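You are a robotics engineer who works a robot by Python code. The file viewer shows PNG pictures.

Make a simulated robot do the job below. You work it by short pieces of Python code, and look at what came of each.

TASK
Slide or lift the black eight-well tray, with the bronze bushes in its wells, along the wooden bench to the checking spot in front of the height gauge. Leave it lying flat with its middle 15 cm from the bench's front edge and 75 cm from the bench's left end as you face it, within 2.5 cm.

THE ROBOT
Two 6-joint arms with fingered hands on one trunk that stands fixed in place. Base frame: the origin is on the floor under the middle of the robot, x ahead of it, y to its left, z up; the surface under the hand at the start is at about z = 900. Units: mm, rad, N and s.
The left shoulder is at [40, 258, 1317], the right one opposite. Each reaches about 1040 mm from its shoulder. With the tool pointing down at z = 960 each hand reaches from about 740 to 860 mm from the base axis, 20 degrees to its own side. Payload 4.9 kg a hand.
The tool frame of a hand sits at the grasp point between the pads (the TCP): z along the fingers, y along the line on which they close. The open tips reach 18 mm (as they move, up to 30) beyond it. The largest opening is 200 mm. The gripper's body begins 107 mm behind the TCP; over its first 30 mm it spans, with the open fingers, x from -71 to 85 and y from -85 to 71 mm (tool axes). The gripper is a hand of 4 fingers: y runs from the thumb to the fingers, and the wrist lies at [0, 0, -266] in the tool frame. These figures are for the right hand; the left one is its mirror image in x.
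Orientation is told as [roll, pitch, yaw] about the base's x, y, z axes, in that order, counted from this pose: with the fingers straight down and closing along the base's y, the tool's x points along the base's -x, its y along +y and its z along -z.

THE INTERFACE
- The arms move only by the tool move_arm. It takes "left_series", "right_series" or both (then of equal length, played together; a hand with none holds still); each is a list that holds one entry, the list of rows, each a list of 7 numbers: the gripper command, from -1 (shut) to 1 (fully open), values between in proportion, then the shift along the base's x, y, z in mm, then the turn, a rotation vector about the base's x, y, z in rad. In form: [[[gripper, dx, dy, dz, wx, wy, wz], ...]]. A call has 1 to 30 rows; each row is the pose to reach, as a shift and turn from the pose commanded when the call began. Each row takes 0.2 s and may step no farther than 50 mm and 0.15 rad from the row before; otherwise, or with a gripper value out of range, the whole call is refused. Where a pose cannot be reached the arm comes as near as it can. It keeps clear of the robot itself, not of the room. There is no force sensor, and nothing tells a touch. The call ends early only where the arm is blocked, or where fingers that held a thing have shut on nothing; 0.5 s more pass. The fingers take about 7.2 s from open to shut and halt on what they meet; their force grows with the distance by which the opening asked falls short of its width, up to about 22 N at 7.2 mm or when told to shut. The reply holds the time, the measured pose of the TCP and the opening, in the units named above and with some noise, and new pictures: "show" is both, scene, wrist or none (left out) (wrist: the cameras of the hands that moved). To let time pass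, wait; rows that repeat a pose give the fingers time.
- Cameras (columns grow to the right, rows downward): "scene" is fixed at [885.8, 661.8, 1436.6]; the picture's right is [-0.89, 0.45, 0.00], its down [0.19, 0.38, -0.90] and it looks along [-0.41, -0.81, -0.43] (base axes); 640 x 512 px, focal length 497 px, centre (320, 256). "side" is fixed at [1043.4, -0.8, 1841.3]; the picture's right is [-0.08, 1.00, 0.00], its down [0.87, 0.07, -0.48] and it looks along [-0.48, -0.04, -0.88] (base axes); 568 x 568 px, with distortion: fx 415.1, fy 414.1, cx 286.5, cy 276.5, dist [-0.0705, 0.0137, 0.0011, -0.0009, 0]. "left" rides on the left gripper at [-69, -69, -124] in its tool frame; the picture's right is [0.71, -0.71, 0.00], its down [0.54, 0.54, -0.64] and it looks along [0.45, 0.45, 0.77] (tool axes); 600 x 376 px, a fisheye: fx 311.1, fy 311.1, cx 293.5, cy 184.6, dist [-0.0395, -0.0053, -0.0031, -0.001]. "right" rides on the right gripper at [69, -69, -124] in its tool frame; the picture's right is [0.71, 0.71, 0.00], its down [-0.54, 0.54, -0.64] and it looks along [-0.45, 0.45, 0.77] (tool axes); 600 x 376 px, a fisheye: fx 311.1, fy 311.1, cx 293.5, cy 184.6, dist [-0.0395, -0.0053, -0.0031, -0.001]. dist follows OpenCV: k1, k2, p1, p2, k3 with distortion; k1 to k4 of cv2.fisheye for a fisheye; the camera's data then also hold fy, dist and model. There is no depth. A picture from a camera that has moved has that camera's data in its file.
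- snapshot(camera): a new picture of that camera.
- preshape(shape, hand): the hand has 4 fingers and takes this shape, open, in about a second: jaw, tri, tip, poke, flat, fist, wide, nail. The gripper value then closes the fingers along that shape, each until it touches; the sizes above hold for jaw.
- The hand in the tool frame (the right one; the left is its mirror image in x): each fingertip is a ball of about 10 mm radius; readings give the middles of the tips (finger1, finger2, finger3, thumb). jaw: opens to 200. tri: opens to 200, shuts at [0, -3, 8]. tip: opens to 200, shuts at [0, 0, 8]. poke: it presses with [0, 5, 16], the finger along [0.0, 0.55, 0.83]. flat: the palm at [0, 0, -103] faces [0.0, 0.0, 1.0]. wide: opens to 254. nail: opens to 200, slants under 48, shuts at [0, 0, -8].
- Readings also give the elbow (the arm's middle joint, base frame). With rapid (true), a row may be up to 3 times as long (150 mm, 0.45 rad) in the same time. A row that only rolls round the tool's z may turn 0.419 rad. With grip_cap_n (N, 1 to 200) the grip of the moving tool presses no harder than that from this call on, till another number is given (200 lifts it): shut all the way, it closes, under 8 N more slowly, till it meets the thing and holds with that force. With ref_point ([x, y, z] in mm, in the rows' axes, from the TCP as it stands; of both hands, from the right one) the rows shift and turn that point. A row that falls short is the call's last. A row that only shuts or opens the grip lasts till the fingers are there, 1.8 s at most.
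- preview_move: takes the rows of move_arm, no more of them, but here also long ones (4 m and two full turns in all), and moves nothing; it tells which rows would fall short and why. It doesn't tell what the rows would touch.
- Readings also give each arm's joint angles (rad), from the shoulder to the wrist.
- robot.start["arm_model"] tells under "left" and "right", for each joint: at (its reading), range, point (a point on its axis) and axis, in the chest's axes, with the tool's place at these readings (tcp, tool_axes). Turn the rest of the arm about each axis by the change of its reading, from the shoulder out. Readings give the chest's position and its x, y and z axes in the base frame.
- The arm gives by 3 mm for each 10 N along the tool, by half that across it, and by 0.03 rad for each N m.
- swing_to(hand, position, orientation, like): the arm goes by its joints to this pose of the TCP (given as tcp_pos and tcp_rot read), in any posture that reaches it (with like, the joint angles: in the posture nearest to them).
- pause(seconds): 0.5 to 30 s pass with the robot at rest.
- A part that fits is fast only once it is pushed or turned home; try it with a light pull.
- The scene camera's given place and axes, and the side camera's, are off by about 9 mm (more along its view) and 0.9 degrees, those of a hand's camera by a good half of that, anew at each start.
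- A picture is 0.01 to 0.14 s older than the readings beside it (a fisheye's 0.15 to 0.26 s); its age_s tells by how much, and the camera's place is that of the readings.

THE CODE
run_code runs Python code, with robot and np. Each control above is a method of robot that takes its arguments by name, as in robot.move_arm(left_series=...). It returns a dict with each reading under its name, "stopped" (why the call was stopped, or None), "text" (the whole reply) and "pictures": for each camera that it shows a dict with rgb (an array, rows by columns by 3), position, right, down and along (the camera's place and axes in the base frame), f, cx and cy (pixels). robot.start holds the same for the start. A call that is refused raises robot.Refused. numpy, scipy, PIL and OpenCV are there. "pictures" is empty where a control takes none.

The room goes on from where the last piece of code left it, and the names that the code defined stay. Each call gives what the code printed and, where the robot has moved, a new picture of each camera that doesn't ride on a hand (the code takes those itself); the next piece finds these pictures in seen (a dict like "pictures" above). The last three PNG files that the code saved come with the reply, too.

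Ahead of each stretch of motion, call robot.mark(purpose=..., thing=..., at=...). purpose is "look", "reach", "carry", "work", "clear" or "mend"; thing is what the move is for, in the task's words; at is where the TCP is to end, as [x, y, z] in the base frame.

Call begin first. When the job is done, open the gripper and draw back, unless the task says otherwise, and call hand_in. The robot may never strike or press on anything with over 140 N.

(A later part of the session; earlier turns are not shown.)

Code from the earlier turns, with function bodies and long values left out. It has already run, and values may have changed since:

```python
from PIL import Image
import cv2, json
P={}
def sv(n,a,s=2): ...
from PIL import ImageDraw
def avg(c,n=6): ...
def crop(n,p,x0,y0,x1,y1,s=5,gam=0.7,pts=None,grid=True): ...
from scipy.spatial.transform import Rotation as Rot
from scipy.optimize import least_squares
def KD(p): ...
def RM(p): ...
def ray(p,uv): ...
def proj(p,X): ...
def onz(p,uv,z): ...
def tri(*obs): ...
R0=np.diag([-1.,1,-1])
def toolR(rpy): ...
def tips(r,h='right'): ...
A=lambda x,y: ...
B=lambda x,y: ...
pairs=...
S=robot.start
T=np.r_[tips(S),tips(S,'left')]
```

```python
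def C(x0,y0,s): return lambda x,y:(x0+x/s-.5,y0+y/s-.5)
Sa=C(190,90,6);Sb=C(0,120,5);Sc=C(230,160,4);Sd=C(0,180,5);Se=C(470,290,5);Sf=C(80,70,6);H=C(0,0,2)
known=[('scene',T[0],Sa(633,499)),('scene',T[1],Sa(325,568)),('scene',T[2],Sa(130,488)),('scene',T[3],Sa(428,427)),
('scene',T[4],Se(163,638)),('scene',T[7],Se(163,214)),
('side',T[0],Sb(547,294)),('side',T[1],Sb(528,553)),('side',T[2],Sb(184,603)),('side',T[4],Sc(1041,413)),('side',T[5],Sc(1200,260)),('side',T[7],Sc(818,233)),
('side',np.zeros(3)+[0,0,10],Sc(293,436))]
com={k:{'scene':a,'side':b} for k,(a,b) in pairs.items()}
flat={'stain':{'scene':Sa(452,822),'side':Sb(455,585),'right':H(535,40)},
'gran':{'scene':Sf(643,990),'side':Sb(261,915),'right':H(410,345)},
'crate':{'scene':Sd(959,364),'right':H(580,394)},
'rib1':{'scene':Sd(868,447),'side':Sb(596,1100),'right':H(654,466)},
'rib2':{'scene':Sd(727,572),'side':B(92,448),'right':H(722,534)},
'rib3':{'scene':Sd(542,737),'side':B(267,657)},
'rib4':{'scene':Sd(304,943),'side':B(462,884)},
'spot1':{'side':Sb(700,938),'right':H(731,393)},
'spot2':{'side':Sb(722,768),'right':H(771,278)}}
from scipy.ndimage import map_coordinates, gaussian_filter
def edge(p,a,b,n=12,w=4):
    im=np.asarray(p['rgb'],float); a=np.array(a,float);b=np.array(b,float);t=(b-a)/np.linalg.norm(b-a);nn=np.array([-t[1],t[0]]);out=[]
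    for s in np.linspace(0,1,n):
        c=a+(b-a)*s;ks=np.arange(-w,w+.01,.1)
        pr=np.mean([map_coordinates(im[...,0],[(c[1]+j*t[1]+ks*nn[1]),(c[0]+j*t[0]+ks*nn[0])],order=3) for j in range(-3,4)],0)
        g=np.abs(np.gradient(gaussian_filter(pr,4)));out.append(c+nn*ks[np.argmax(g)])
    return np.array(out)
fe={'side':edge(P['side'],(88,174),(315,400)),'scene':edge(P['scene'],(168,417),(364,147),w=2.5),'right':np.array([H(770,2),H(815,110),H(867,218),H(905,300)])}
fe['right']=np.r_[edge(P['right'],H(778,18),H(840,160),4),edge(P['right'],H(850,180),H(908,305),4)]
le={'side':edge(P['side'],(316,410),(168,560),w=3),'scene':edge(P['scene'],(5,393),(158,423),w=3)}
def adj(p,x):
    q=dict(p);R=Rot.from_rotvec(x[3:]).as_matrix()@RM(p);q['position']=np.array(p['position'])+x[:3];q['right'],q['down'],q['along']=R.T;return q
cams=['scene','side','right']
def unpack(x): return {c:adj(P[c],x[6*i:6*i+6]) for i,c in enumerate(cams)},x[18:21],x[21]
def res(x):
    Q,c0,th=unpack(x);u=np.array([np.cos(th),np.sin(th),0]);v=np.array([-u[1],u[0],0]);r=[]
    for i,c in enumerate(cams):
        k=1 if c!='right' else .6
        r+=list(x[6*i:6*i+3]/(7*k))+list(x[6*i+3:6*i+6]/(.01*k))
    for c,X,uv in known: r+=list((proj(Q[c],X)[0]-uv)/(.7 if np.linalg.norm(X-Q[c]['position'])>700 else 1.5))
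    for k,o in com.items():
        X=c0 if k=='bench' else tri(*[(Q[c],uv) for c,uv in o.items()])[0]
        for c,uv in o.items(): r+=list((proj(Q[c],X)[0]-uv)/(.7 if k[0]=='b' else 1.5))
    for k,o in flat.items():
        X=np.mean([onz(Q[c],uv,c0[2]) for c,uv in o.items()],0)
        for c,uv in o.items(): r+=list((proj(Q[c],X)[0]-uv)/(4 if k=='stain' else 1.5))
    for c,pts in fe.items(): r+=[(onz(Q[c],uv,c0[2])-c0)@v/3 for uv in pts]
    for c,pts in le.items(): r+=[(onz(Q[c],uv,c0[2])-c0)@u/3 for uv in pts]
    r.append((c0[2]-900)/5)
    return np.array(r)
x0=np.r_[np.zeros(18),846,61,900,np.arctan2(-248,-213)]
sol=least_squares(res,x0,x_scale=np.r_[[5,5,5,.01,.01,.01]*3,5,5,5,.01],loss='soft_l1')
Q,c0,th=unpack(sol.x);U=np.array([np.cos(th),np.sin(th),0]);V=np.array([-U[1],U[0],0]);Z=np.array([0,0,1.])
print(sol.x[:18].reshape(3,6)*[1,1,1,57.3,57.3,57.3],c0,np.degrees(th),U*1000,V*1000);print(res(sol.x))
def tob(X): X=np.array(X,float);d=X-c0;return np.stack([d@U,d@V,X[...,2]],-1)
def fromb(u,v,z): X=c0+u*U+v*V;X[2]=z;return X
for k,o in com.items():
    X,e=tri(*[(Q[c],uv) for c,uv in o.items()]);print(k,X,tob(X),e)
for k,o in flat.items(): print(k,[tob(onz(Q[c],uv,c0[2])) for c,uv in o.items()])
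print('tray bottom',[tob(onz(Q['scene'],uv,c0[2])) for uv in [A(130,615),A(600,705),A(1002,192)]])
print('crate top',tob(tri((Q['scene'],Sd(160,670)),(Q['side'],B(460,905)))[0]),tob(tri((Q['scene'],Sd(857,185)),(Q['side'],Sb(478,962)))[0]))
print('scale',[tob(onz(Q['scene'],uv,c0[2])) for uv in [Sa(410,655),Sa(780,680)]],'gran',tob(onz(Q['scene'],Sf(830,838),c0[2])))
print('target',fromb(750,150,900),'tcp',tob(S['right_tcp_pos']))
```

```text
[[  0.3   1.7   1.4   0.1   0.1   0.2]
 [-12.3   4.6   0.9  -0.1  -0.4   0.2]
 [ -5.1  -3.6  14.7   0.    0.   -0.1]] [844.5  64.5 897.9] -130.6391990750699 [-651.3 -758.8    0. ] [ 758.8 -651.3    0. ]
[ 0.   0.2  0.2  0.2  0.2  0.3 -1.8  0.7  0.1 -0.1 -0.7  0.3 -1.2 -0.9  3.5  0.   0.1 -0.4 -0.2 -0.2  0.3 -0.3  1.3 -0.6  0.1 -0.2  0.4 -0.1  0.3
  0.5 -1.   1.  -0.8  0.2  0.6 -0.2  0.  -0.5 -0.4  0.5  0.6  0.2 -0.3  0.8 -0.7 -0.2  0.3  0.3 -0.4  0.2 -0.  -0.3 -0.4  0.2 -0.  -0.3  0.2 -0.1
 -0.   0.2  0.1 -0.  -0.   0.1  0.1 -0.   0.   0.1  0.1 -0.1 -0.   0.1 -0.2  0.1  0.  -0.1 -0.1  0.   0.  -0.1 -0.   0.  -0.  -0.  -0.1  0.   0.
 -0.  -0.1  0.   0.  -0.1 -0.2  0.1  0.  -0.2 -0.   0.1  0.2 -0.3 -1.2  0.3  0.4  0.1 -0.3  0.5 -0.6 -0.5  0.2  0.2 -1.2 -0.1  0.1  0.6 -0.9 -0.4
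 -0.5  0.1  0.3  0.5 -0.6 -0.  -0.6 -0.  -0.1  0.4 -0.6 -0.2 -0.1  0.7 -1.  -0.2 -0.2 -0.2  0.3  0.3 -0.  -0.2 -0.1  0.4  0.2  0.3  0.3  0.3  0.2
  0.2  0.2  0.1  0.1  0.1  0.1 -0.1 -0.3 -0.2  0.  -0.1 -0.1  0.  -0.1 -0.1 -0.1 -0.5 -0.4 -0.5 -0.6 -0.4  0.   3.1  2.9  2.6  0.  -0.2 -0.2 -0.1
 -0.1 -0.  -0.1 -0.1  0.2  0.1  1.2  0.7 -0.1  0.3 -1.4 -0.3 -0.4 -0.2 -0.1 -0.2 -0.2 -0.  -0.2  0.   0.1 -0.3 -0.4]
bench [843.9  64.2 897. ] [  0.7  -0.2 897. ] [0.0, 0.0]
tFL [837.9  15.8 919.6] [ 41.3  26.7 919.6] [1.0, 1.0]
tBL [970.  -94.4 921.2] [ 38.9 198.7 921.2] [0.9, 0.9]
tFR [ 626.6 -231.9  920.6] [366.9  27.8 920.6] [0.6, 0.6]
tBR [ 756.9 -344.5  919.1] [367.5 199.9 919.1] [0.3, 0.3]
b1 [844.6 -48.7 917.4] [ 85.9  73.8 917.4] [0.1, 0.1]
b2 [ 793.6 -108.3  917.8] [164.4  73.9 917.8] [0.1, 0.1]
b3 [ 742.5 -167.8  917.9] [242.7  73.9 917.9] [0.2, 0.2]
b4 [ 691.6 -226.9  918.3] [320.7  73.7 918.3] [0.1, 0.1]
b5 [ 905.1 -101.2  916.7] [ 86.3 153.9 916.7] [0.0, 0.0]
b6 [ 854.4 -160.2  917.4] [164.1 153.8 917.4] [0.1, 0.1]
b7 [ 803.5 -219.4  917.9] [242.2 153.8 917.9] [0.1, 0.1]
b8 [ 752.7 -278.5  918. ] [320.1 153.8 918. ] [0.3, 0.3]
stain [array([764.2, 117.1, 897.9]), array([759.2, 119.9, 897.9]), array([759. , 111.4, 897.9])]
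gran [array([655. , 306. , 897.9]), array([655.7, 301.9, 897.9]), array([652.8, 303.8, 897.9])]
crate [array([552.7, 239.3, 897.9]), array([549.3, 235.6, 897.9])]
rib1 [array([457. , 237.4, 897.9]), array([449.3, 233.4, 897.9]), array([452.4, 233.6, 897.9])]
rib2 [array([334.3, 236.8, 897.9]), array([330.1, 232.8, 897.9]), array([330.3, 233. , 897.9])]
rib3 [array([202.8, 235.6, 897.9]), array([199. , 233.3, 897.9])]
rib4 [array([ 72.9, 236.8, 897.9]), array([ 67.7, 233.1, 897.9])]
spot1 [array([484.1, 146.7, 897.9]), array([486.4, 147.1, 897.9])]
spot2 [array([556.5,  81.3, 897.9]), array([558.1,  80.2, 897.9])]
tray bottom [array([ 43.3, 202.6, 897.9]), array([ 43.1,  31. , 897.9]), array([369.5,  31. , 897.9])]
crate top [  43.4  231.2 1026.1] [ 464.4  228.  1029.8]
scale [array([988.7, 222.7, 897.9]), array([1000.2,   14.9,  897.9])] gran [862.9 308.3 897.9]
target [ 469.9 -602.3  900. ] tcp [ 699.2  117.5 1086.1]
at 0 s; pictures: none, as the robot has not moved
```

```python
for nm,a,b,z in [('front',(212,312),(292,392),920),('back',(154,358),(235,450),920),('right',(156,342),(197,308),920),('left',(249,452),(293,407),920)]:
    e=edge(P['side'],a,b,6,3);print(nm,np.array([tob(onz(Q['side'],uv,z))[:2] for uv in e]).T)
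yaw=float(np.arctan2(V[0],-V[1]));print(yaw)
p0=np.array([477.2,-542.9,1086.6]);y0=-0.5443
for yy in [yaw,yaw-np.pi]:
    rows=[[.84,*(fromb(*w)-p0),0,0,yy-y0] for w in [(255,100,1000),(255,114,918),(762,114,918),(802,150,918),(802,150,1050)]]
    r=robot.preview_move(right_series=[rows]);print(r)
```

```text
front [[335.6 277.  220.7 166.5 114.2  63.6]
 [ 26.6  26.8  26.6  26.5  26.6  26.2]]
back [[341.3 280.8 222.8 167.2 113.7  62.1]
 [201.6 201.4 201.6 201.5 201.6 201.6]]
right [[368.1 368.1 368.  368.  368.  367.9]
 [172.3 148.2 123.7  99.   73.8  48.3]]
left [[ 36.1  36.   36.1  36.6  36.1  36.1]
 [179.6 154.4 128.9 102.9  76.5  49.6]]
0.8615084975614926
{'stopped': None, 'text': 'right hand would fall short: row 1, 2, 3, 4, 5 (row 1: joint 2 at its end (1 is at the shoulder); short by 326.0 mm and 0.995 rad; no clear posture reaches the last pose from here; it does with the tool turned by [-0.192, 0.175, 0.0] rad about the base axes)\nright fingertips at the last pose, as now bent (base frame): [[365.0, -724.0, 1041.0], [353.0, -571.0, 1041.0], [507.0, -559.0, 1041.0], [519.0, -713.0, 1041.0]]', 'right hand would fall short': 'row 1, 2, 3, 4, 5 (row 1: joint 2 at its end (1 is at the shoulder); short by 326.0 mm and 0.995 rad; no clear posture reaches the last pose from here; it does with the tool turned by [-0.192, 0.175, 0.0] rad about the base axes)', 'right fingertips at the last pose, as now bent (base frame)': [[365.0, -724.0, 1041.0], [353.0, -571.0, 1041.0], [507.0, -559.0, 1041.0], [519.0, -713.0, 1041.0]], 'pictures': {}}
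{'stopped': None, 'text': 'right hand would fall short: row 1, 2, 3, 4, 5 (row 1: joint 2 at its end (1 is at the shoulder); short by 324.0 mm and 1.222 rad; no clear posture reaches the last pose from here; it does with the tool turned by [0.175, 0.192, 0.0] rad about the base axes)\nright fingertips at the last pose, as now bent (base frame): [[507.0, -559.0, 1041.0], [519.0, -713.0, 1041.0], [365.0, -724.0, 1041.0], [353.0, -570.0, 1041.0]]', 'right hand would fall short': 'row 1, 2, 3, 4, 5 (row 1: joint 2 at its end (1 is at the shoulder); short by 324.0 mm and 1.222 rad; no clear posture reaches the last pose from here; it does with the tool turned by [0.175, 0.192, 0.0] rad about the base axes)', 'right fingertips at the last pose, as now bent (base frame)': [[507.0, -559.0, 1041.0], [519.0, -713.0, 1041.0], [365.0, -724.0, 1041.0], [353.0, -570.0, 1041.0]], 'pictures': {}}
at 0 s; pictures: scene, side
```

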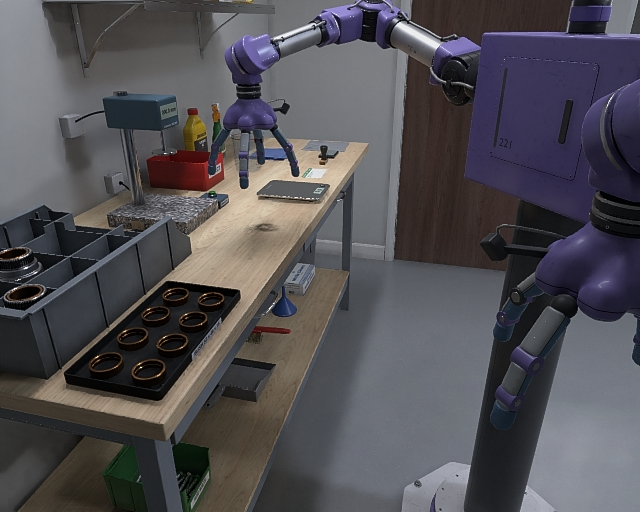

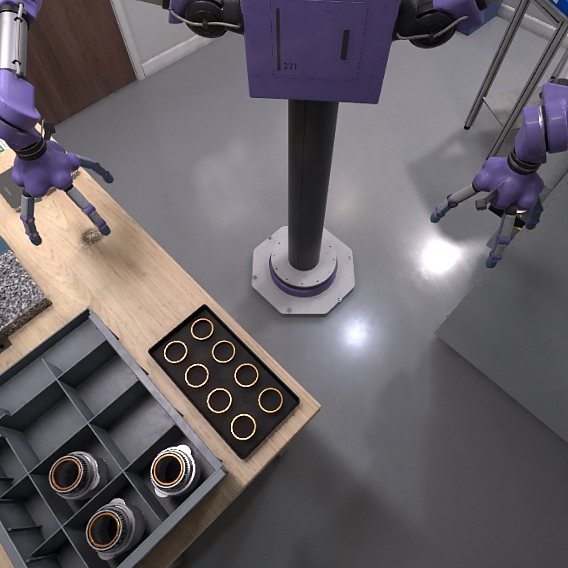

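```python
M=S['arm_model']['right'];ch=np.array([0,0,1317.4])
q0=np.array(M['at']);lo,hi=np.array(M['range']).T
def fk(q):
    R=np.eye(3);t=np.zeros(3);pts=[]
    for i in range(7):
        p=np.array(M['point'][i]);a=np.array(M['axis'][i]);pts.append(R@p+t+ch)
        if i==2: continue
        Ri=Rot.from_rotvec(a/np.linalg.norm(a)*(q[i]-q0[i])).as_matrix()
        t=t+R@(p-Ri@p);R=R@Ri
    return R@np.array(M['tcp'])+t+ch,R@np.array(M['tool_axes']).T,np.array(pts)
idx=[0,1,3,4,5,6]
def ik(p,R,qs):
    def f(x):
        q=np.zeros(7);q[idx]=x;a,b,_=fk(q);return np.r_[a-p,300*Rot.from_matrix(b@R.T).as_rotvec()]
    s=least_squares(f,np.clip(qs[idx],lo[idx]+1e-4,hi[idx]-1e-4),bounds=(lo[idx],hi[idx]),max_nfev=80);q=np.zeros(7);q[idx]=s.x;return q,np.linalg.norm(s.fun)
rng=np.random.default_rng(0)
def allik(p,R,n=30):
    out=[]
    for _ in range(n):
        q,e=ik(p,R,rng.uniform(lo,hi))
        if e<1 and not any(np.abs(q-o).max()<.05 for o in out): out.append(q)
    return out
np.set_printoptions(precision=2)
for yy in [yaw,yaw-np.pi]:
    R=toolR([0,0,yy])
    for q in allik(fromb(255,114,918),R):
        print('yaw',yy,q)
        for w in [(300,60,1080),(255,100,1000),(255,114,918),(350,114,918),(450,114,918),(550,114,918),(650,114,918),(720,114,918),(762,114,918),(802,150,918),(802,150,980),(760,150,1050)]:
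            q,e=ik(fromb(*w),R,q);print('   ',w,q,round(e,1),tob(fk(q)[2][3]).round())
```

```text
yaw 0.8615084975614926 [ 0.99 -0.08  0.    0.77  2.32  2.2  -0.01]
    (300, 60, 1080) [ 0.99 -0.11  0.    1.13  1.77  2.86 -0.54] 54.4 [ 525. -178. 1141.]
    (255, 100, 1000) [ 1.02 -0.1   0.    0.93  2.07  2.54 -0.24] 0.0 [ 523. -172. 1150.]
    (255, 114, 918) [ 0.99 -0.08  0.    0.77  2.32  2.2  -0.01] 0.0 [ 532. -170. 1141.]
    (350, 114, 918) [ 0.76  0.03  0.    1.18  2.16  2.53 -0.31] 0.0 [ 595. -180. 1069.]
    (450, 114, 918) [ 0.59  0.21  0.    1.45  2.1   2.79 -0.55] 0.0 [ 678. -176. 1031.]
    (550, 114, 918) [ 0.42  0.46  0.    1.64  2.36  2.82 -0.52] 0.0 [ 787. -166. 1026.]
    (650, 114, 918) [ 0.26  0.76  0.    1.73  2.86  2.59 -0.24] 12.0 [ 898. -157. 1063.]
    (720, 114, 918) [ 0.23  0.86  0.    1.69  2.86  2.65 -0.32] 45.8 [ 926. -151. 1086.]
    (762, 114, 918) [ 0.22  0.91  0.    1.64  2.86  2.68 -0.39] 65.7 [ 939. -147. 1100.]
    (802, 150, 918) [ 0.3   0.93  0.    1.45  2.86  2.65 -0.52] 72.7 [ 932. -131. 1115.]
    (802, 150, 980) [ 0.34  1.03  0.    1.5   2.86  2.81 -0.62] 64.3 [ 951. -120. 1149.]
    (760, 150, 1050) [ 0.4   1.06  0.    1.62  2.86  2.86 -0.57] 40.2 [ 951. -112. 1162.]
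yaw 0.8615084975614926 [ 0.99 -0.08  0.    0.77  0.73 -2.2  -1.6 ]
    (300, 60, 1080) [ 0.99 -0.11  0.    1.13  1.22 -2.86 -1.09] 54.4 [ 525. -177. 1141.]
    (255, 100, 1000) [ 1.02 -0.1   0.    0.93  0.96 -2.54 -1.35] 0.0 [ 523. -172. 1150.]
    (255, 114, 918) [ 0.99 -0.08  0.    0.77  0.73 -2.2  -1.6 ] 0.0 [ 532. -170. 1141.]
    (350, 114, 918) [ 0.76  0.03  0.    1.18  1.03 -2.53 -1.44] 0.0 [ 595. -180. 1069.]
    (450, 114, 918) [ 0.59  0.21  0.    1.45  1.43 -2.79 -1.23] 0.0 [ 678. -176. 1031.]
    (550, 114, 918) [ 0.42  0.46  0.    1.64  1.74 -2.82 -1.14] 0.0 [ 787. -166. 1026.]
    (650, 114, 918) [ 0.21  0.82  0.    1.75  1.8  -2.44 -1.35] 0.0 [ 921. -158. 1076.]
    (720, 114, 918) [-0.05  1.21  0.    1.79  1.84 -1.95 -1.59] 0.0 [1017. -153. 1184.]
    (762, 114, 918) [-0.32  1.57  0.    1.77  1.95 -1.52 -1.79] 9.8 [1032. -134. 1307.]
    (802, 150, 918) [-0.32  1.57  0.    1.63  2.   -1.51 -1.93] 10.6 [1032. -134. 1307.]
    (802, 150, 980) [-0.17  1.57  0.    1.62  2.1  -1.74 -1.84] 22.1 [1031. -133. 1312.]
    (760, 150, 1050) [-0.    1.57  0.    1.71  2.19 -1.92 -1.67] 6.0 [1031. -132. 1317.]
yaw -2.2800841560283005 [ 0.99 -0.08  0.    0.77  0.73 -2.2   1.54]
    (300, 60, 1080) [ 0.99 -0.11  0.    1.13  1.22 -2.86  2.06] 54.4 [ 525. -177. 1141.]
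    (255, 100, 1000) [ 1.02 -0.1   0.    0.93  0.96 -2.54  1.79] 0.0 [ 523. -172. 1150.]
    (255, 114, 918) [ 0.99 -0.08  0.    0.77  0.73 -2.2   1.54] 0.0 [ 532. -170. 1141.]
    (350, 114, 918) [ 0.76  0.03  0.    1.18  1.03 -2.53  1.7 ] 0.0 [ 595. -180. 1069.]
    (450, 114, 918) [ 0.59  0.21  0.    1.45  1.43 -2.79  1.92] 0.0 [ 678. -176. 1031.]
    (550, 114, 918) [ 0.42  0.46  0.    1.64  1.74 -2.82  2.  ] 0.0 [ 787. -166. 1026.]
    (650, 114, 918) [ 0.21  0.82  0.    1.75  1.8  -2.44  1.79] 0.0 [ 921. -158. 1076.]
    (720, 114, 918) [-0.05  1.21  0.    1.79  1.84 -1.95  1.55] 0.0 [1017. -153. 1184.]
    (762, 114, 918) [-0.32  1.57  0.    1.77  1.95 -1.52  1.36] 9.8 [1032. -134. 1307.]
    (802, 150, 918) [-0.32  1.57  0.    1.63  2.   -1.51  1.21] 10.6 [1032. -134. 1307.]
    (802, 150, 980) [-0.17  1.57  0.    1.62  2.1  -1.74  1.3 ] 22.1 [1031. -133. 1312.]
    (760, 150, 1050) [-0.    1.57  0.    1.71  2.19 -1.92  1.47] 6.0 [1031. -132. 1317.]
at 0 s; pictures: none, as the robot has not moved
```

```python
def handpts(w=200,spare=(146,-16)):
    L=[]
    for d,(r,z) in [((1,0),spare),((-1,0),spare),((0,1),(w/2+10,8)),((0,-1),(w/2+10,8))]:
        for s in np.linspace(0,1,7):
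            rr=55+(r-55)*s+(8*np.sin(np.pi*s) if d[0]==0 else 0);L.append([d[0]*rr,d[1]*rr,-118+(z+118)*s,10 if s==1 else 13])
    L+=[[69,-69,-130,25],[0,0,-140,30],[55,0,-130,30],[-55,0,-130,30],[0,55,-130,30],[0,-55,-130,30]]
    return np.array(L)
boxes={'crate':([30,233,890],[553,650,1030]),'lip':([30,228,1022],[470,650,1031]),'gran':([652,302,890],[865,570,940]),'gauge':([700,340,890],[820,570,1220]),'bench':([0,0,850],[1900,700,898]),'tray':([37,27,890],[368,201.5,921]),'scale':([985,10,890],[1170,230,925])}
def clear(p,R,w=200):
    hp=handpts(w);X=tob(p+hp[:,:3]@R.T);o={}
    for k,(a,b) in boxes.items(): o[k]=float((np.linalg.norm(np.maximum(np.maximum(np.array(a)-X,X-np.array(b)),0),axis=1)-hp[:,3]).min())
    return o
Rg=toolR([0,0,yaw]);qg=np.array([0.99,-0.08,0,0.77,0.73,-2.2,-1.6])
for w in [(232,90,1000),(232,60,1040),(232,100,1080),(260,40,1020),(300,20,990),(232,114,1100)]:
    q,e=ik(fromb(*w),Rg,qg);print(w,q,round(e,1))
    for s in np.linspace(0,1,9):
        p,R,_=fk(q0+(q-q0)*s);c=clear(p,R);print('    ',tob(p).round(),(R[:,2]@np.array([U,V]).T),min(c,key=c.get),round(min(c.values())))
for u in [745,755,765,770,779]: print(u,*ik(fromb(u,150,918),Rg,np.array([-0.05,1.21,0,1.79,1.84,-1.95,-1.59])))
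```

```text
(232, 90, 1000) [ 1.05 -0.13  0.    0.86  0.89 -2.47 -1.38] 0.0
     [ 700.  117. 1086.] [0. 0.] gauge 73
     [ 729.  183. 1084.] [-0.09  0.11] gauge 7
     [ 745.  231. 1056.] [-0.15  0.16] gauge -13
     [ 731.  260. 1009.] [-0.18  0.17] gauge -13
     [678. 270. 958.] [-0.21  0.13] gran -10
     [587. 259. 921.] [-0.21  0.06] crate -13
     [469. 225. 913.] [-0.17 -0.01] crate -25
     [345. 168. 940.] [-0.1  -0.04] crate -13
     [ 232.   90. 1000.] [ 0. -0.] lip 21
(232, 60, 1040) [ 1.03 -0.18  0.    1.01  1.12 -2.78 -1.11] 0.0
     [ 700.  117. 1086.] [0. 0.] gauge 73
     [ 727.  168. 1078.] [-0.08  0.07] gauge 21
     [ 737.  205. 1048.] [-0.13  0.1 ] gauge -7
     [ 716.  226. 1005.] [-0.17  0.09] gauge 9
     [658. 231. 962.] [-0.19  0.05] gran 5
     [567. 218. 935.] [-0.19 -0.01] crate -13
     [455. 186. 937.] [-0.16 -0.06] crate -13
     [338. 133. 973.] [-0.09 -0.07] crate -13
     [ 232.   60. 1040.] [0. 0.] lip 48
(232, 100, 1080) [ 1.19 -0.12  0.    0.81  1.07 -2.67 -1.22] 0.0
     [ 700.  117. 1086.] [0. 0.] gauge 73
     [ 730.  182. 1091.] [-0.09  0.1 ] gauge 7
     [ 746.  229. 1070.] [-0.16  0.15] gauge -13
     [ 730.  259. 1031.] [-0.2   0.15] gauge -13
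     [674. 270. 989.] [-0.23  0.1 ] gauge 9
     [579. 262. 964.] [-0.24  0.02] crate -13
     [461. 231. 969.] [-0.2  -0.05] crate -13
     [ 339.  176. 1009.] [-0.12 -0.07] crate -13
     [ 232.  100. 1080.] [-0.  0.] lip 35
(260, 40, 1020) [ 0.9  -0.18  0.    1.17  1.16 -2.86 -1.06] 12.0
     [ 700.  117. 1086.] [0. 0.] gauge 73
     [ 725.  157. 1070.] [-0.06  0.05] gauge 34
     [ 731.  185. 1035.] [-0.11  0.07] gauge 14
     [709. 200. 991.] [-0.14  0.06] gauge 35
     [654. 202. 948.] [-0.16  0.03] crate 14
     [570. 188. 922.] [-0.15 -0.02] crate -13
     [466. 158. 921.] [-0.12 -0.05] crate -13
     [356. 111. 952.] [-0.07 -0.05] crate 8
     [ 253.   46. 1014.] [-0.01  0.01] lip 64
(300, 20, 990) [ 0.73 -0.18  0.    1.38  1.13 -2.86 -1.1 ] 25.4
     [ 700.  117. 1086.] [0. 0.] gauge 73
     [ 722.  145. 1059.] [-0.05  0.03] gauge 48
     [ 725.  164. 1019.] [-0.08  0.05] gauge 42
     [701. 173. 973.] [-0.1   0.04] bench 49
     [651. 171. 931.] [-0.11  0.03] crate -1
     [576. 156. 903.] [-0.11  0.01] crate -13
     [484. 128. 899.] [-0.09 -0.01] bench -10
     [384.  86. 922.] [-0.06 -0.  ] bench 4
     [288.  29. 975.] [-0.03  0.04] tray 41
(232, 114, 1100) [ 1.26 -0.1   0.    0.72  1.05 -2.62 -1.27] 0.0
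     [ 700.  117. 1086.] [0. 0.] gauge 73
     [ 732.  189. 1097.] [-0.1   0.11] gauge 1
     [ 751.  241. 1080.] [-0.17  0.17] gauge -13
     [ 738.  273. 1042.] [-0.22  0.17] gauge -13
     [ 681.  287. 1001.] [-0.25  0.12] gauge -9
     [584. 280. 976.] [-0.26  0.04] crate -11
     [462. 248. 984.] [-0.22 -0.04] crate -13
     [ 339.  192. 1027.] [-0.13 -0.07] crate -13
     [ 232.  114. 1100.] [-0.  0.] lip 51
745 [ 0.01  1.19  0.    1.67  1.84 -1.98 -1.69] 4.2737628133932997e-13
755 [-0.04  1.25  0.    1.67  1.86 -1.89 -1.73] 2.559890622817525e-13
765 [-0.11  1.33  0.    1.67  1.88 -1.8  -1.77] 4.3222552793582506e-13
770 [-0.15  1.37  0.    1.67  1.9  -1.74 -1.8 ] 1.2259099669311438e-13
779 [-0.28  1.53  0.    1.67  1.95 -1.54 -1.88] 1.6768050758466598e-13
at 0 s; pictures: none, as the robot has not moved
```

```python
def Rof(tu,tv,y):  # fingers lean by tu toward +U, tv toward +V
    return Rot.from_rotvec(np.cross(-Z,tu*U+tv*V)).as_matrix()@toolR([0,0,y])
def bez(Cp,s):
    Cp=[np.array(c,float) for c in Cp]
    while len(Cp)>1: Cp=[a*(1-s)+b*s for a,b in zip(Cp[:-1],Cp[1:])]
    return Cp[0]
def pose(w): return fromb(*w[:3]),Rof(*w[3:6])
def show(q,w=200):
    p,R,pt=fk(q);c=clear(p,R,w);k=sorted(c,key=c.get)[:2];print('  ',tob(p).round(),(R[:,2]@np.array([U,V]).T),q,[(a,round(c[a])) for a in k],tob(pt[3]).round())
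print([tob(ray(Q['scene'],Sf(592,325))[0]+ray(Q['scene'],Sf(592,325))[1]*d) for d in (1400,1450,1500,1550)])
w1=(630,95,1065,-.12,.22,0.35)
q1,e=ik(*pose(w1),np.array([0.3,.8,0,1.75,1.8,-2.44,-1.0]));print(e)
for s in np.linspace(0,1,7): show(q0+(q1-q0)*s)
Cp=[w1,(520,80,1030,-.3,.3,.85),(330,70,1020,-.2,.1,yaw),(228,98,975,0,0,yaw)]
q=q1
for s in np.linspace(0,1,13):
    q,e=ik(*pose(bez(Cp,s)),q);print(round(e,1),end='');show(q)
```

```text
[array([ 713.85,  325.51, 1187.2 ]), array([ 756.55,  349.94, 1178.24]), array([ 799.24,  374.37, 1169.28]), array([ 841.94,  398.8 , 1160.33])]
4.41079698797807e-13
   [ 700.  117. 1086.] [0. 0.] [-0.16  1.92  0.    1.83  2.34 -1.58 -0.31] [('gauge', 73), ('crate', 133)] [1000. -132. 1439.]
   [ 700.  109. 1076.] [-0.01  0.01] [-0.11  1.82  0.    1.87  2.27 -1.65 -0.39] [('gauge', 93), ('crate', 110)] [1016. -132. 1405.]
   [ 694.  103. 1067.] [-0.02  0.03] [-0.06  1.71  0.    1.91  2.2  -1.73 -0.47] [('crate', 85), ('gauge', 119)] [1026. -133. 1369.]
   [ 684.   99. 1061.] [-0.04  0.07] [-0.    1.61  0.    1.95  2.13 -1.8  -0.54] [('crate', 66), ('lip', 132)] [1030. -133. 1332.]
   [ 669.   96. 1058.] [-0.06  0.11] [ 0.05  1.51  0.    1.99  2.06 -1.87 -0.62] [('crate', 62), ('lip', 109)] [1029. -132. 1295.]
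   [ 651.   95. 1059.] [-0.09  0.16] [ 0.1   1.4   0.    2.03  1.98 -1.95 -0.7 ] [('crate', 78), ('lip', 98)] [1022. -131. 1258.]
   [ 630.   95. 1065.] [-0.12  0.22] [ 0.16  1.3   0.    2.07  1.91 -2.02 -0.78] [('crate', 99), ('lip', 102)] [1010. -130. 1222.]
0.0   [ 630.   95. 1065.] [-0.12  0.22] [ 0.16  1.3   0.    2.07  1.91 -2.02 -0.78] [('crate', 99), ('lip', 102)] [1010. -130. 1222.]
0.0   [ 601.   91. 1057.] [-0.16  0.23] [ 0.23  1.08  0.    2.08  1.86 -2.21 -0.82] [('crate', 95), ('lip', 106)] [ 972. -131. 1154.]
0.0   [ 569.   88. 1049.] [-0.18  0.23] [ 0.3   0.87  0.    2.06  1.83 -2.41 -0.83] [('crate', 60), ('bench', 116)] [ 919. -137. 1097.]
0.0   [ 535.   85. 1042.] [-0.2   0.23] [ 0.36  0.67  0.    2.03  1.81 -2.6  -0.84] [('crate', 38), ('lip', 89)] [ 858. -147. 1056.]
0.0   [ 500.   83. 1036.] [-0.21  0.22] [ 0.42  0.49  0.    1.98  1.8  -2.79 -0.82] [('crate', 36), ('lip', 52)] [ 796. -161. 1031.]
3.7   [ 463.   82. 1028.] [-0.22  0.2 ] [ 0.47  0.35  0.    1.92  1.73 -2.86 -0.87] [('lip', 28), ('crate', 33)] [ 743. -175. 1020.]
7.3   [ 426.   83. 1020.] [-0.22  0.18] [ 0.52  0.22  0.    1.83  1.59 -2.86 -0.97] [('lip', 26), ('crate', 31)] [ 694. -188. 1018.]
6.0   [ 388.   83. 1014.] [-0.19  0.16] [ 0.59  0.11  0.    1.72  1.47 -2.86 -1.05] [('lip', 25), ('crate', 30)] [ 648. -197. 1027.]
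0.2   [ 353.   82. 1010.] [-0.16  0.12] [ 0.67  0.03  0.    1.59  1.37 -2.86 -1.09] [('lip', 27), ('crate', 31)] [ 609. -200. 1044.]
0.0   [ 318.   84. 1003.] [-0.13  0.09] [ 0.74 -0.03  0.    1.44  1.21 -2.75 -1.2 ] [('lip', 28), ('crate', 29)] [ 579. -199. 1064.]
0.0   [286.  87. 995.] [-0.09  0.06] [ 0.83 -0.08  0.    1.26  1.06 -2.63 -1.3 ] [('lip', 25), ('crate', 26)] [ 554. -194. 1090.]
0.0   [255.  92. 986.] [-0.05  0.03] [ 0.93 -0.11  0.    1.05  0.93 -2.5  -1.38] [('crate', 21), ('lip', 25)] [ 532. -186. 1122.]
0.0   [228.  98. 975.] [ 0. -0.] [ 1.07 -0.13  0.    0.77  0.8  -2.33 -1.48] [('crate', 15), ('lip', 21)] [ 512. -173. 1167.]
at 0 s; pictures: none, as the robot has not moved
```

```python
UG=230
robot.mark(purpose='reach',thing='black eight-well tray',at=[float(a) for a in fromb(UG,114,919)])
r=robot.preshape(shape='tip',hand='right');print(r['text'])
```

```text
t: 0.9
left_tcp_pos: [442.9, 406.0, 1085.9]
left_tcp_rot: [0.002, -0.002, 0.0]
left_grip_width: 199.8
left_shape: jaw
left_fingertips: [[-109.6, 0.1, 7.6], [0.3, 110.7, 8.2], [109.7, 0.5, 8.2], [0.2, -110.5, 7.6]]
left_joint angles: [-0.213, 2.253, 0.0, 2.129, -1.412, 1.222, -1.41]
left_elbow: [120.5, 545.2, 1538.1]
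right_tcp_pos: [478.3, -542.6, 1086.1]
right_tcp_rot: [0.001, 0.0, -0.543]
right_grip_width: 199.7
right_shape: tip
right_fingertips: [[144.4, 0.0, -12.0], [0.1, 109.1, 8.3], [-144.2, 1.2, -12.2], [-0.1, -110.2, 8.1]]
right_joint angles: [-0.162, 1.923, 0.0, 1.829, 2.34, -1.58, -0.311]
right_elbow: [94.8, -609.5, 1440.8]
chest position: [-0.3, 0.3, 1317.5]
chest axes: [[1.0, 0.0, 0.0], [0.0, 1.0, 0.0], [0.0, 0.0, 1.0]]
at 1 s; pictures: scene, side
```

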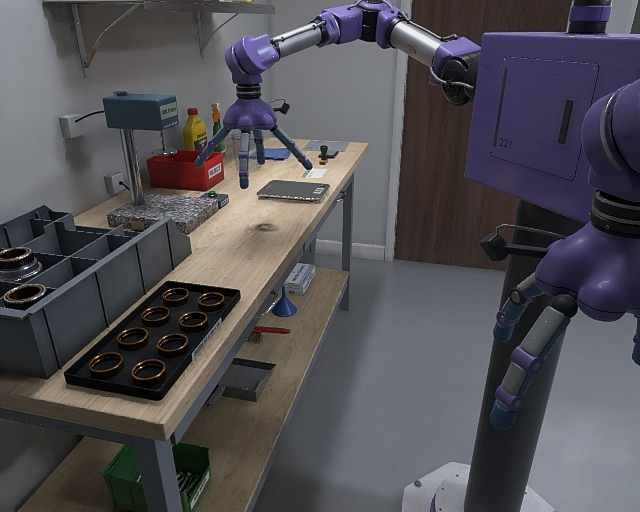

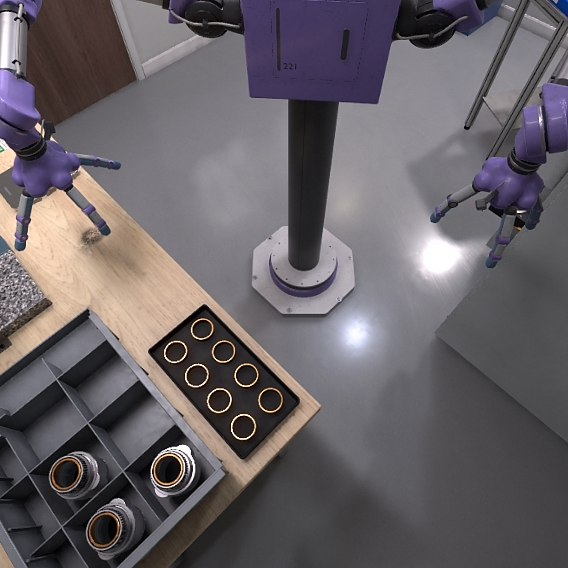

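```python
handpts.__defaults__=(200,(144.3,-12))
UG=233
w1=(635,85,1055,-.12,.24,0.4)
q1,e=ik(*pose(w1),np.array([0.3,.8,0,1.75,1.8,-2.44,-1.0]));print(e)
for s in np.linspace(0,1,7): show(q0+(q1-q0)*s)
Cp=[w1,(520,65,1005,-.3,.32,.9),(340,55,1000,-.25,.16,yaw),(UG,100,968,0,0,yaw)]
q=q1
for s in np.linspace(0,1,13):
    q,e=ik(*pose(bez(Cp,s)),q);print(round(e,1),end='');show(q,190)
```

```text
2.7326254614555183
   [ 700.  117. 1086.] [0. 0.] [-0.16  1.92  0.    1.83  2.34 -1.58 -0.31] [('gauge', 74), ('crate', 131)] [1000. -132. 1439.]
   [ 695.  111. 1076.] [-0.    0.03] [-0.14  1.87  0.    1.88  2.26 -1.59 -0.41] [('gauge', 96), ('crate', 104)] [1009. -132. 1420.]
   [ 687.  105. 1067.] [-0.01  0.06] [-0.11  1.81  0.    1.92  2.18 -1.6  -0.51] [('crate', 78), ('gauge', 125)] [1017. -132. 1400.]
   [ 677.   99. 1060.] [-0.03  0.1 ] [-0.09  1.75  0.    1.97  2.1  -1.61 -0.61] [('crate', 60), ('lip', 124)] [1023. -132. 1380.]
   [ 664.   95. 1056.] [-0.05  0.14] [-0.06  1.69  0.    2.02  2.02 -1.62 -0.71] [('crate', 61), ('lip', 103)] [1027. -132. 1359.]
   [ 650.   90. 1054.] [-0.08  0.19] [-0.04  1.63  0.    2.07  1.94 -1.64 -0.81] [('crate', 78), ('lip', 95)] [1030. -132. 1338.]
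   [ 633.   86. 1055.] [-0.11  0.24] [-0.02  1.57  0.    2.11  1.87 -1.65 -0.91] [('crate', 101), ('lip', 103)] [1031. -132. 1317.]
2.7   [ 633.   86. 1055.] [-0.11  0.24] [-0.02  1.57  0.    2.11  1.87 -1.65 -0.91] [('crate', 101), ('lip', 103)] [1031. -132. 1317.]
0.0   [ 605.   80. 1043.] [-0.16  0.25] [ 0.13  1.19  0.    2.13  1.79 -2.01 -0.91] [('crate', 96), ('bench', 109)] [1000. -136. 1185.]
0.0   [ 573.   76. 1033.] [-0.19  0.26] [ 0.21  0.93  0.    2.12  1.74 -2.26 -0.93] [('crate', 65), ('bench', 99)] [ 944. -146. 1105.]
0.0   [ 539.   73. 1025.] [-0.21  0.25] [ 0.28  0.7   0.    2.09  1.7  -2.46 -0.96] [('crate', 49), ('bench', 90)] [ 881. -160. 1052.]
0.0   [ 503.   70. 1017.] [-0.22  0.24] [ 0.34  0.51  0.    2.05  1.65 -2.62 -0.98] [('crate', 50), ('lip', 62)] [ 816. -177. 1020.]
0.0   [ 467.   68. 1011.] [-0.22  0.23] [ 0.39  0.34  0.    1.98  1.58 -2.73 -1.02] [('lip', 46), ('crate', 51)] [ 757. -193. 1005.]
0.0   [ 431.   68. 1005.] [-0.22  0.21] [ 0.45  0.21  0.    1.9   1.48 -2.77 -1.08] [('lip', 46), ('crate', 51)] [ 704. -207. 1003.]
0.0   [395.  69. 999.] [-0.2   0.18] [ 0.52  0.1   0.    1.79  1.36 -2.77 -1.15] [('lip', 45), ('crate', 49)] [ 659. -215. 1011.]
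0.0   [359.  72. 994.] [-0.18  0.15] [ 0.59  0.02  0.    1.67  1.24 -2.73 -1.22] [('lip', 45), ('crate', 46)] [ 621. -217. 1026.]
0.0   [325.  76. 988.] [-0.15  0.12] [ 0.67 -0.04  0.    1.51  1.12 -2.67 -1.29] [('lip', 41), ('crate', 42)] [ 590. -214. 1046.]
0.0   [292.  82. 982.] [-0.11  0.08] [ 0.77 -0.08  0.    1.33  1.02 -2.59 -1.34] [('crate', 36), ('lip', 38)] [ 563. -206. 1073.]
0.0   [261.  90. 975.] [-0.06  0.04] [ 0.89 -0.1   0.    1.1   0.92 -2.48 -1.4 ] [('crate', 28), ('lip', 32)] [ 538. -192. 1108.]
0.0   [233. 100. 968.] [-0. -0.] [ 1.05 -0.12  0.    0.78  0.79 -2.32 -1.49] [('crate', 18), ('lip', 25)] [ 515. -173. 1161.]
at 1 s; pictures: none, as the robot has not moved
```

```python
w1=(605,80,1055,-.14,.22,0.55)
q1,e=ik(*pose(w1),np.array([0.3,.8,0,1.75,1.8,-2.44,-1.0]));print(e)
for s in np.linspace(0,1,11): show(q0+(q1-q0)*s)
Cp=[w1,(500,62,1005,-.3,.34,.9),(340,55,1000,-.25,.16,yaw),(UG,100,968,0,0,yaw)]
q=q1
for s in np.linspace(0,1,13):
    q,e=ik(*pose(bez(Cp,s)),q);print(round(e,1),end='');show(q,190)
```

```text
3.6782583738068104e-13
   [ 700.  117. 1086.] [0. 0.] [-0.16  1.92  0.    1.83  2.34 -1.58 -0.31] [('gauge', 74), ('crate', 131)] [1000. -132. 1439.]
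   [ 702.  109. 1077.] [-0. -0.] [-0.12  1.84  0.    1.86  2.3  -1.65 -0.37] [('gauge', 90), ('crate', 114)] [1012. -132. 1412.]
   [ 700.  102. 1068.] [-0.01 -0.  ] [-0.09  1.76  0.    1.88  2.25 -1.71 -0.42] [('crate', 95), ('gauge', 108)] [1022. -132. 1384.]
   [ 696.   96. 1060.] [-0.02  0.01] [-0.05  1.68  0.    1.91  2.21 -1.77 -0.48] [('crate', 76), ('gauge', 129)] [1028. -132. 1355.]
   [ 689.   91. 1053.] [-0.03  0.02] [-0.01  1.59  0.    1.94  2.16 -1.84 -0.53] [('crate', 61), ('lip', 133)] [1030. -132. 1325.]
   [ 680.   87. 1048.] [-0.04  0.04] [ 0.03  1.51  0.    1.96  2.12 -1.9  -0.59] [('crate', 53), ('lip', 115)] [1030. -132. 1296.]
   [ 668.   84. 1045.] [-0.05  0.07] [ 0.06  1.43  0.    1.99  2.07 -1.97 -0.64] [('crate', 57), ('lip', 100)] [1026. -132. 1266.]
   [ 655.   82. 1044.] [-0.07  0.1 ] [ 0.1   1.35  0.    2.02  2.03 -2.03 -0.7 ] [('crate', 70), ('lip', 92)] [1018. -132. 1238.]
   [ 639.   81. 1045.] [-0.09  0.13] [ 0.14  1.26  0.    2.04  1.98 -2.1  -0.75] [('crate', 86), ('lip', 92)] [1007. -132. 1210.]
   [ 623.   80. 1049.] [-0.11  0.17] [ 0.18  1.18  0.    2.07  1.94 -2.16 -0.81] [('lip', 101), ('crate', 104)] [ 993. -132. 1183.]
   [ 605.   80. 1055.] [-0.14  0.22] [ 0.21  1.1   0.    2.1   1.9  -2.23 -0.86] [('crate', 95), ('lip', 117)] [ 976. -132. 1158.]
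0.0   [ 605.   80. 1055.] [-0.14  0.22] [ 0.21  1.1   0.    2.1   1.9  -2.23 -0.86] [('crate', 96), ('lip', 117)] [ 976. -132. 1158.]
0.0   [ 578.   76. 1043.] [-0.17  0.24] [ 0.24  0.94  0.    2.11  1.82 -2.33 -0.91] [('crate', 69), ('bench', 109)] [ 942. -140. 1110.]
0.0   [ 548.   72. 1033.] [-0.2   0.25] [ 0.28  0.76  0.    2.1   1.75 -2.46 -0.94] [('crate', 53), ('bench', 99)] [ 895. -153. 1065.]
0.0   [ 518.   69. 1025.] [-0.22  0.25] [ 0.32  0.58  0.    2.08  1.69 -2.58 -0.98] [('crate', 52), ('lip', 73)] [ 841. -169. 1032.]
0.0   [ 486.   67. 1017.] [-0.23  0.25] [ 0.36  0.42  0.    2.03  1.61 -2.68 -1.01] [('lip', 52), ('crate', 52)] [ 787. -186. 1011.]
0.0   [ 453.   66. 1011.] [-0.23  0.23] [ 0.41  0.28  0.    1.97  1.53 -2.74 -1.06] [('lip', 48), ('crate', 53)] [ 735. -201. 1002.]
0.0   [ 420.   66. 1005.] [-0.22  0.21] [ 0.46  0.17  0.    1.89  1.42 -2.76 -1.13] [('lip', 47), ('crate', 52)] [ 690. -213. 1003.]
0.0   [387.  68. 999.] [-0.2   0.18] [ 0.52  0.08  0.    1.78  1.31 -2.75 -1.19] [('lip', 47), ('crate', 50)] [ 650. -219. 1012.]
0.0   [354.  71. 994.] [-0.18  0.15] [ 0.59  0.01  0.    1.66  1.2  -2.71 -1.25] [('lip', 46), ('crate', 47)] [ 616. -220. 1027.]
0.0   [321.  75. 988.] [-0.15  0.12] [ 0.67 -0.05  0.    1.51  1.1  -2.65 -1.3 ] [('lip', 42), ('crate', 42)] [ 587. -215. 1047.]
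0.0   [290.  82. 982.] [-0.11  0.08] [ 0.77 -0.08  0.    1.33  1.01 -2.58 -1.35] [('crate', 36), ('lip', 38)] [ 562. -206. 1073.]
0.0   [261.  90. 975.] [-0.06  0.04] [ 0.89 -0.11  0.    1.1   0.91 -2.48 -1.4 ] [('crate', 28), ('lip', 32)] [ 538. -192. 1109.]
0.0   [233. 100. 968.] [ 0. -0.] [ 1.05 -0.12  0.    0.78  0.79 -2.32 -1.49] [('crate', 18), ('lip', 25)] [ 515. -173. 1161.]
at 1 s; pictures: none, as the robot has not moved
```

```python
p1,R1=pose(w1)
robot.mark(purpose='reach',thing='black eight-well tray',at=[float(a) for a in fromb(UG,114,919)])
r=robot.swing_to(hand='right',position=p1.tolist(),orientation=Rot.from_matrix(R1@R0.T).as_euler('xyz').tolist(),like=q1.tolist());print(r['text'])
cur=(p1,R1)
def mkrows(ws,gs):
    rows=[]
    for w,g in zip(ws,gs):
        p,R=pose(w);rows.append([float(g),*(p-cur[0]).tolist(),*Rot.from_matrix(R@cur[1].T).as_rotvec().tolist()])
    return rows
ss=np.linspace(0,1,15)[1:];ss=.5*ss+.5*(3*ss**2-2*ss**3)
ws=[bez(Cp,s) for s in ss];gs=np.r_[.96,.92,[.88]*12]
rows=mkrows(ws,gs);print(np.linalg.norm(np.diff(np.r_[np.zeros((1,7)),rows],axis=0)[:,1:4],axis=1))
print(robot.preview_move(right_series=[rows])['text'])
print(tob(r['right_tcp_pos']),tob(tips(r)))
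```

```text
t: 4.3
left_tcp_pos: [442.9, 406.0, 1086.0]
left_tcp_rot: [0.002, -0.002, 0.0]
left_grip_width: 199.8
left_shape: jaw
left_fingertips: [[-109.6, 0.1, 7.6], [0.3, 110.7, 8.2], [109.7, 0.5, 8.2], [0.2, -110.5, 7.6]]
left_joint angles: [-0.213, 2.253, 0.0, 2.129, -1.414, 1.222, -1.41]
left_elbow: [120.5, 545.2, 1538.1]
right_tcp_pos: [511.5, -447.0, 1054.6]
right_tcp_rot: [-0.171, -0.201, 0.568]
right_grip_width: 199.4
right_shape: tip
right_fingertips: [[146.7, 0.1, -12.6], [0.1, 109.1, 8.3], [-145.4, -0.2, -13.1], [-0.1, -110.2, 8.1]]
right_joint angles: [0.213, 1.103, 0.0, 2.101, 1.892, -2.22, -0.866]
right_elbow: [106.2, -591.8, 1160.3]
chest position: [-0.3, 0.3, 1317.5]
chest axes: [[1.0, 0.0, 0.0], [0.0, 1.0, 0.0], [0.0, 0.0, 1.0]]
[15.34 20.48 25.12 29.16 32.43 34.75 35.95 35.96 34.79 32.52 29.32 25.36 20.78 15.65]
every row is in reach
right fingertips at the last pose, as now bent (base frame): [[674.0, -288.0, 981.0], [686.0, -106.0, 960.0], [864.0, -67.0, 981.0], [852.0, -249.0, 960.0]]
[ 605.05   80.45 1054.6 ] [[ 744.37   36.   1037.46]
 [ 569.34  -19.59 1028.37]
 [ 470.56  118.98 1096.31]
 [ 638.84  185.12 1065.17]]
at 4 s; pictures: scene, side
```

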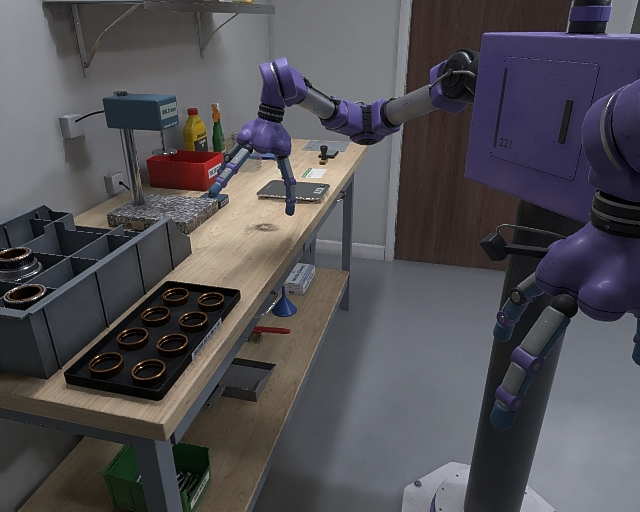

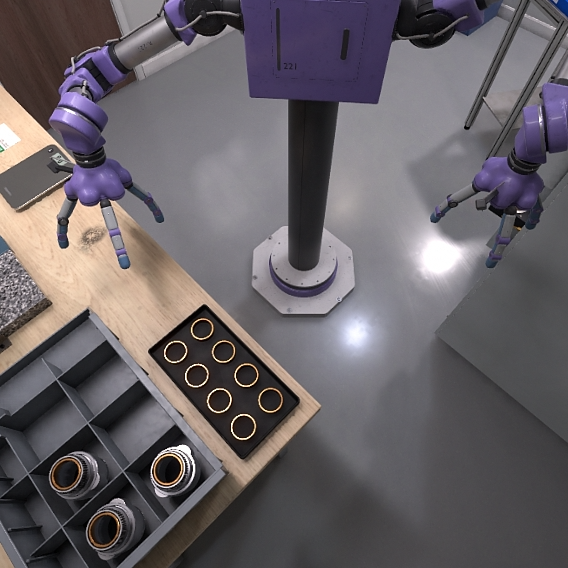

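```python
def fix(c,p): return adj(p,sol.x[6*cams.index(c):6*cams.index(c)+6]) if c!='right' else p
P1={c:avg(c,4) for c in cams};r1=r
Cp=[w1,(500,62,1005,-.3,.34,.9),(330,55,1005,-.25,.16,yaw),(UG,105,955,0,0,yaw)]
ws=[bez(Cp,s) for s in ss];rows=mkrows(ws,gs)
t=robot.preview_move(right_series=[rows])['text'];print(t,[round(min(clear(*pose(w),190).values())) for w in ws])
if t.startswith('every row'):
    r=robot.move_arm(right_series=[rows]);cur=pose(ws[-1]);print(r['text'],r['stopped'])
    print(tob(r['right_tcp_pos']),tob(tips(r)))
    P2={c:avg(c,6) for c in cams};r2=r
    crop('a.png',P2['scene'],40,200,270,420,5,pts=proj(Q['scene'],tips(r)))
    crop('b.png',P2['side'],120,280,330,490,5,pts=proj(Q['side'],tips(r)))
    crop('c.png',P2['right'],0,0,600,376,2,pts=proj(P2['right'],tips(r)))
```

```text
every row is in reach
right fingertips at the last pose, as now bent (base frame): [[677.0, -291.0, 968.0], [690.0, -110.0, 947.0], [868.0, -70.0, 968.0], [856.0, -252.0, 947.0]] [81, 64, 53, 52, 52, 47, 47, 46, 45, 40, 33, 26, 19, 13]
t: 8.1
left_tcp_pos: [442.9, 406.0, 1085.9]
left_tcp_rot: [0.002, -0.002, 0.0]
left_grip_width: 199.9
left_shape: jaw
left_fingertips: [[-109.6, 0.1, 7.6], [0.3, 110.7, 8.2], [109.7, 0.5, 8.2], [0.2, -110.5, 7.6]]
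left_joint angles: [-0.213, 2.253, 0.0, 2.129, -1.412, 1.222, -1.41]
left_elbow: [120.5, 545.2, 1538.1]
right_tcp_pos: [772.9, -181.8, 953.7]
right_tcp_rot: [0.004, -0.001, 0.866]
right_grip_width: 185.5
right_shape: tip
right_fingertips: [[146.7, 0.1, -12.6], [-0.6, 103.5, 8.4], [-145.4, -0.2, -13.1], [-0.3, -103.6, 7.5]]
right_joint angles: [1.059, -0.11, 0.0, 0.731, 0.759, -2.255, -1.539]
right_elbow: [379.9, -214.4, 1164.3]
right joints allow a turn about the tool's z of: [4.538, -1.396]
chest position: [-0.3, 0.3, 1317.5]
chest axes: [[1.0, 0.0, 0.0], [0.0, 1.0, 0.0], [0.0, 0.0, 1.0]] None
[233.57 106.08 953.7 ] [[380.28 106.69 966.15]
 [233.42   2.55 945.71]
 [ 88.18 105.68 966.94]
 [232.79 209.65 945.79]]
at 8 s; pictures: scene, side, a.png, b.png, c.png
```

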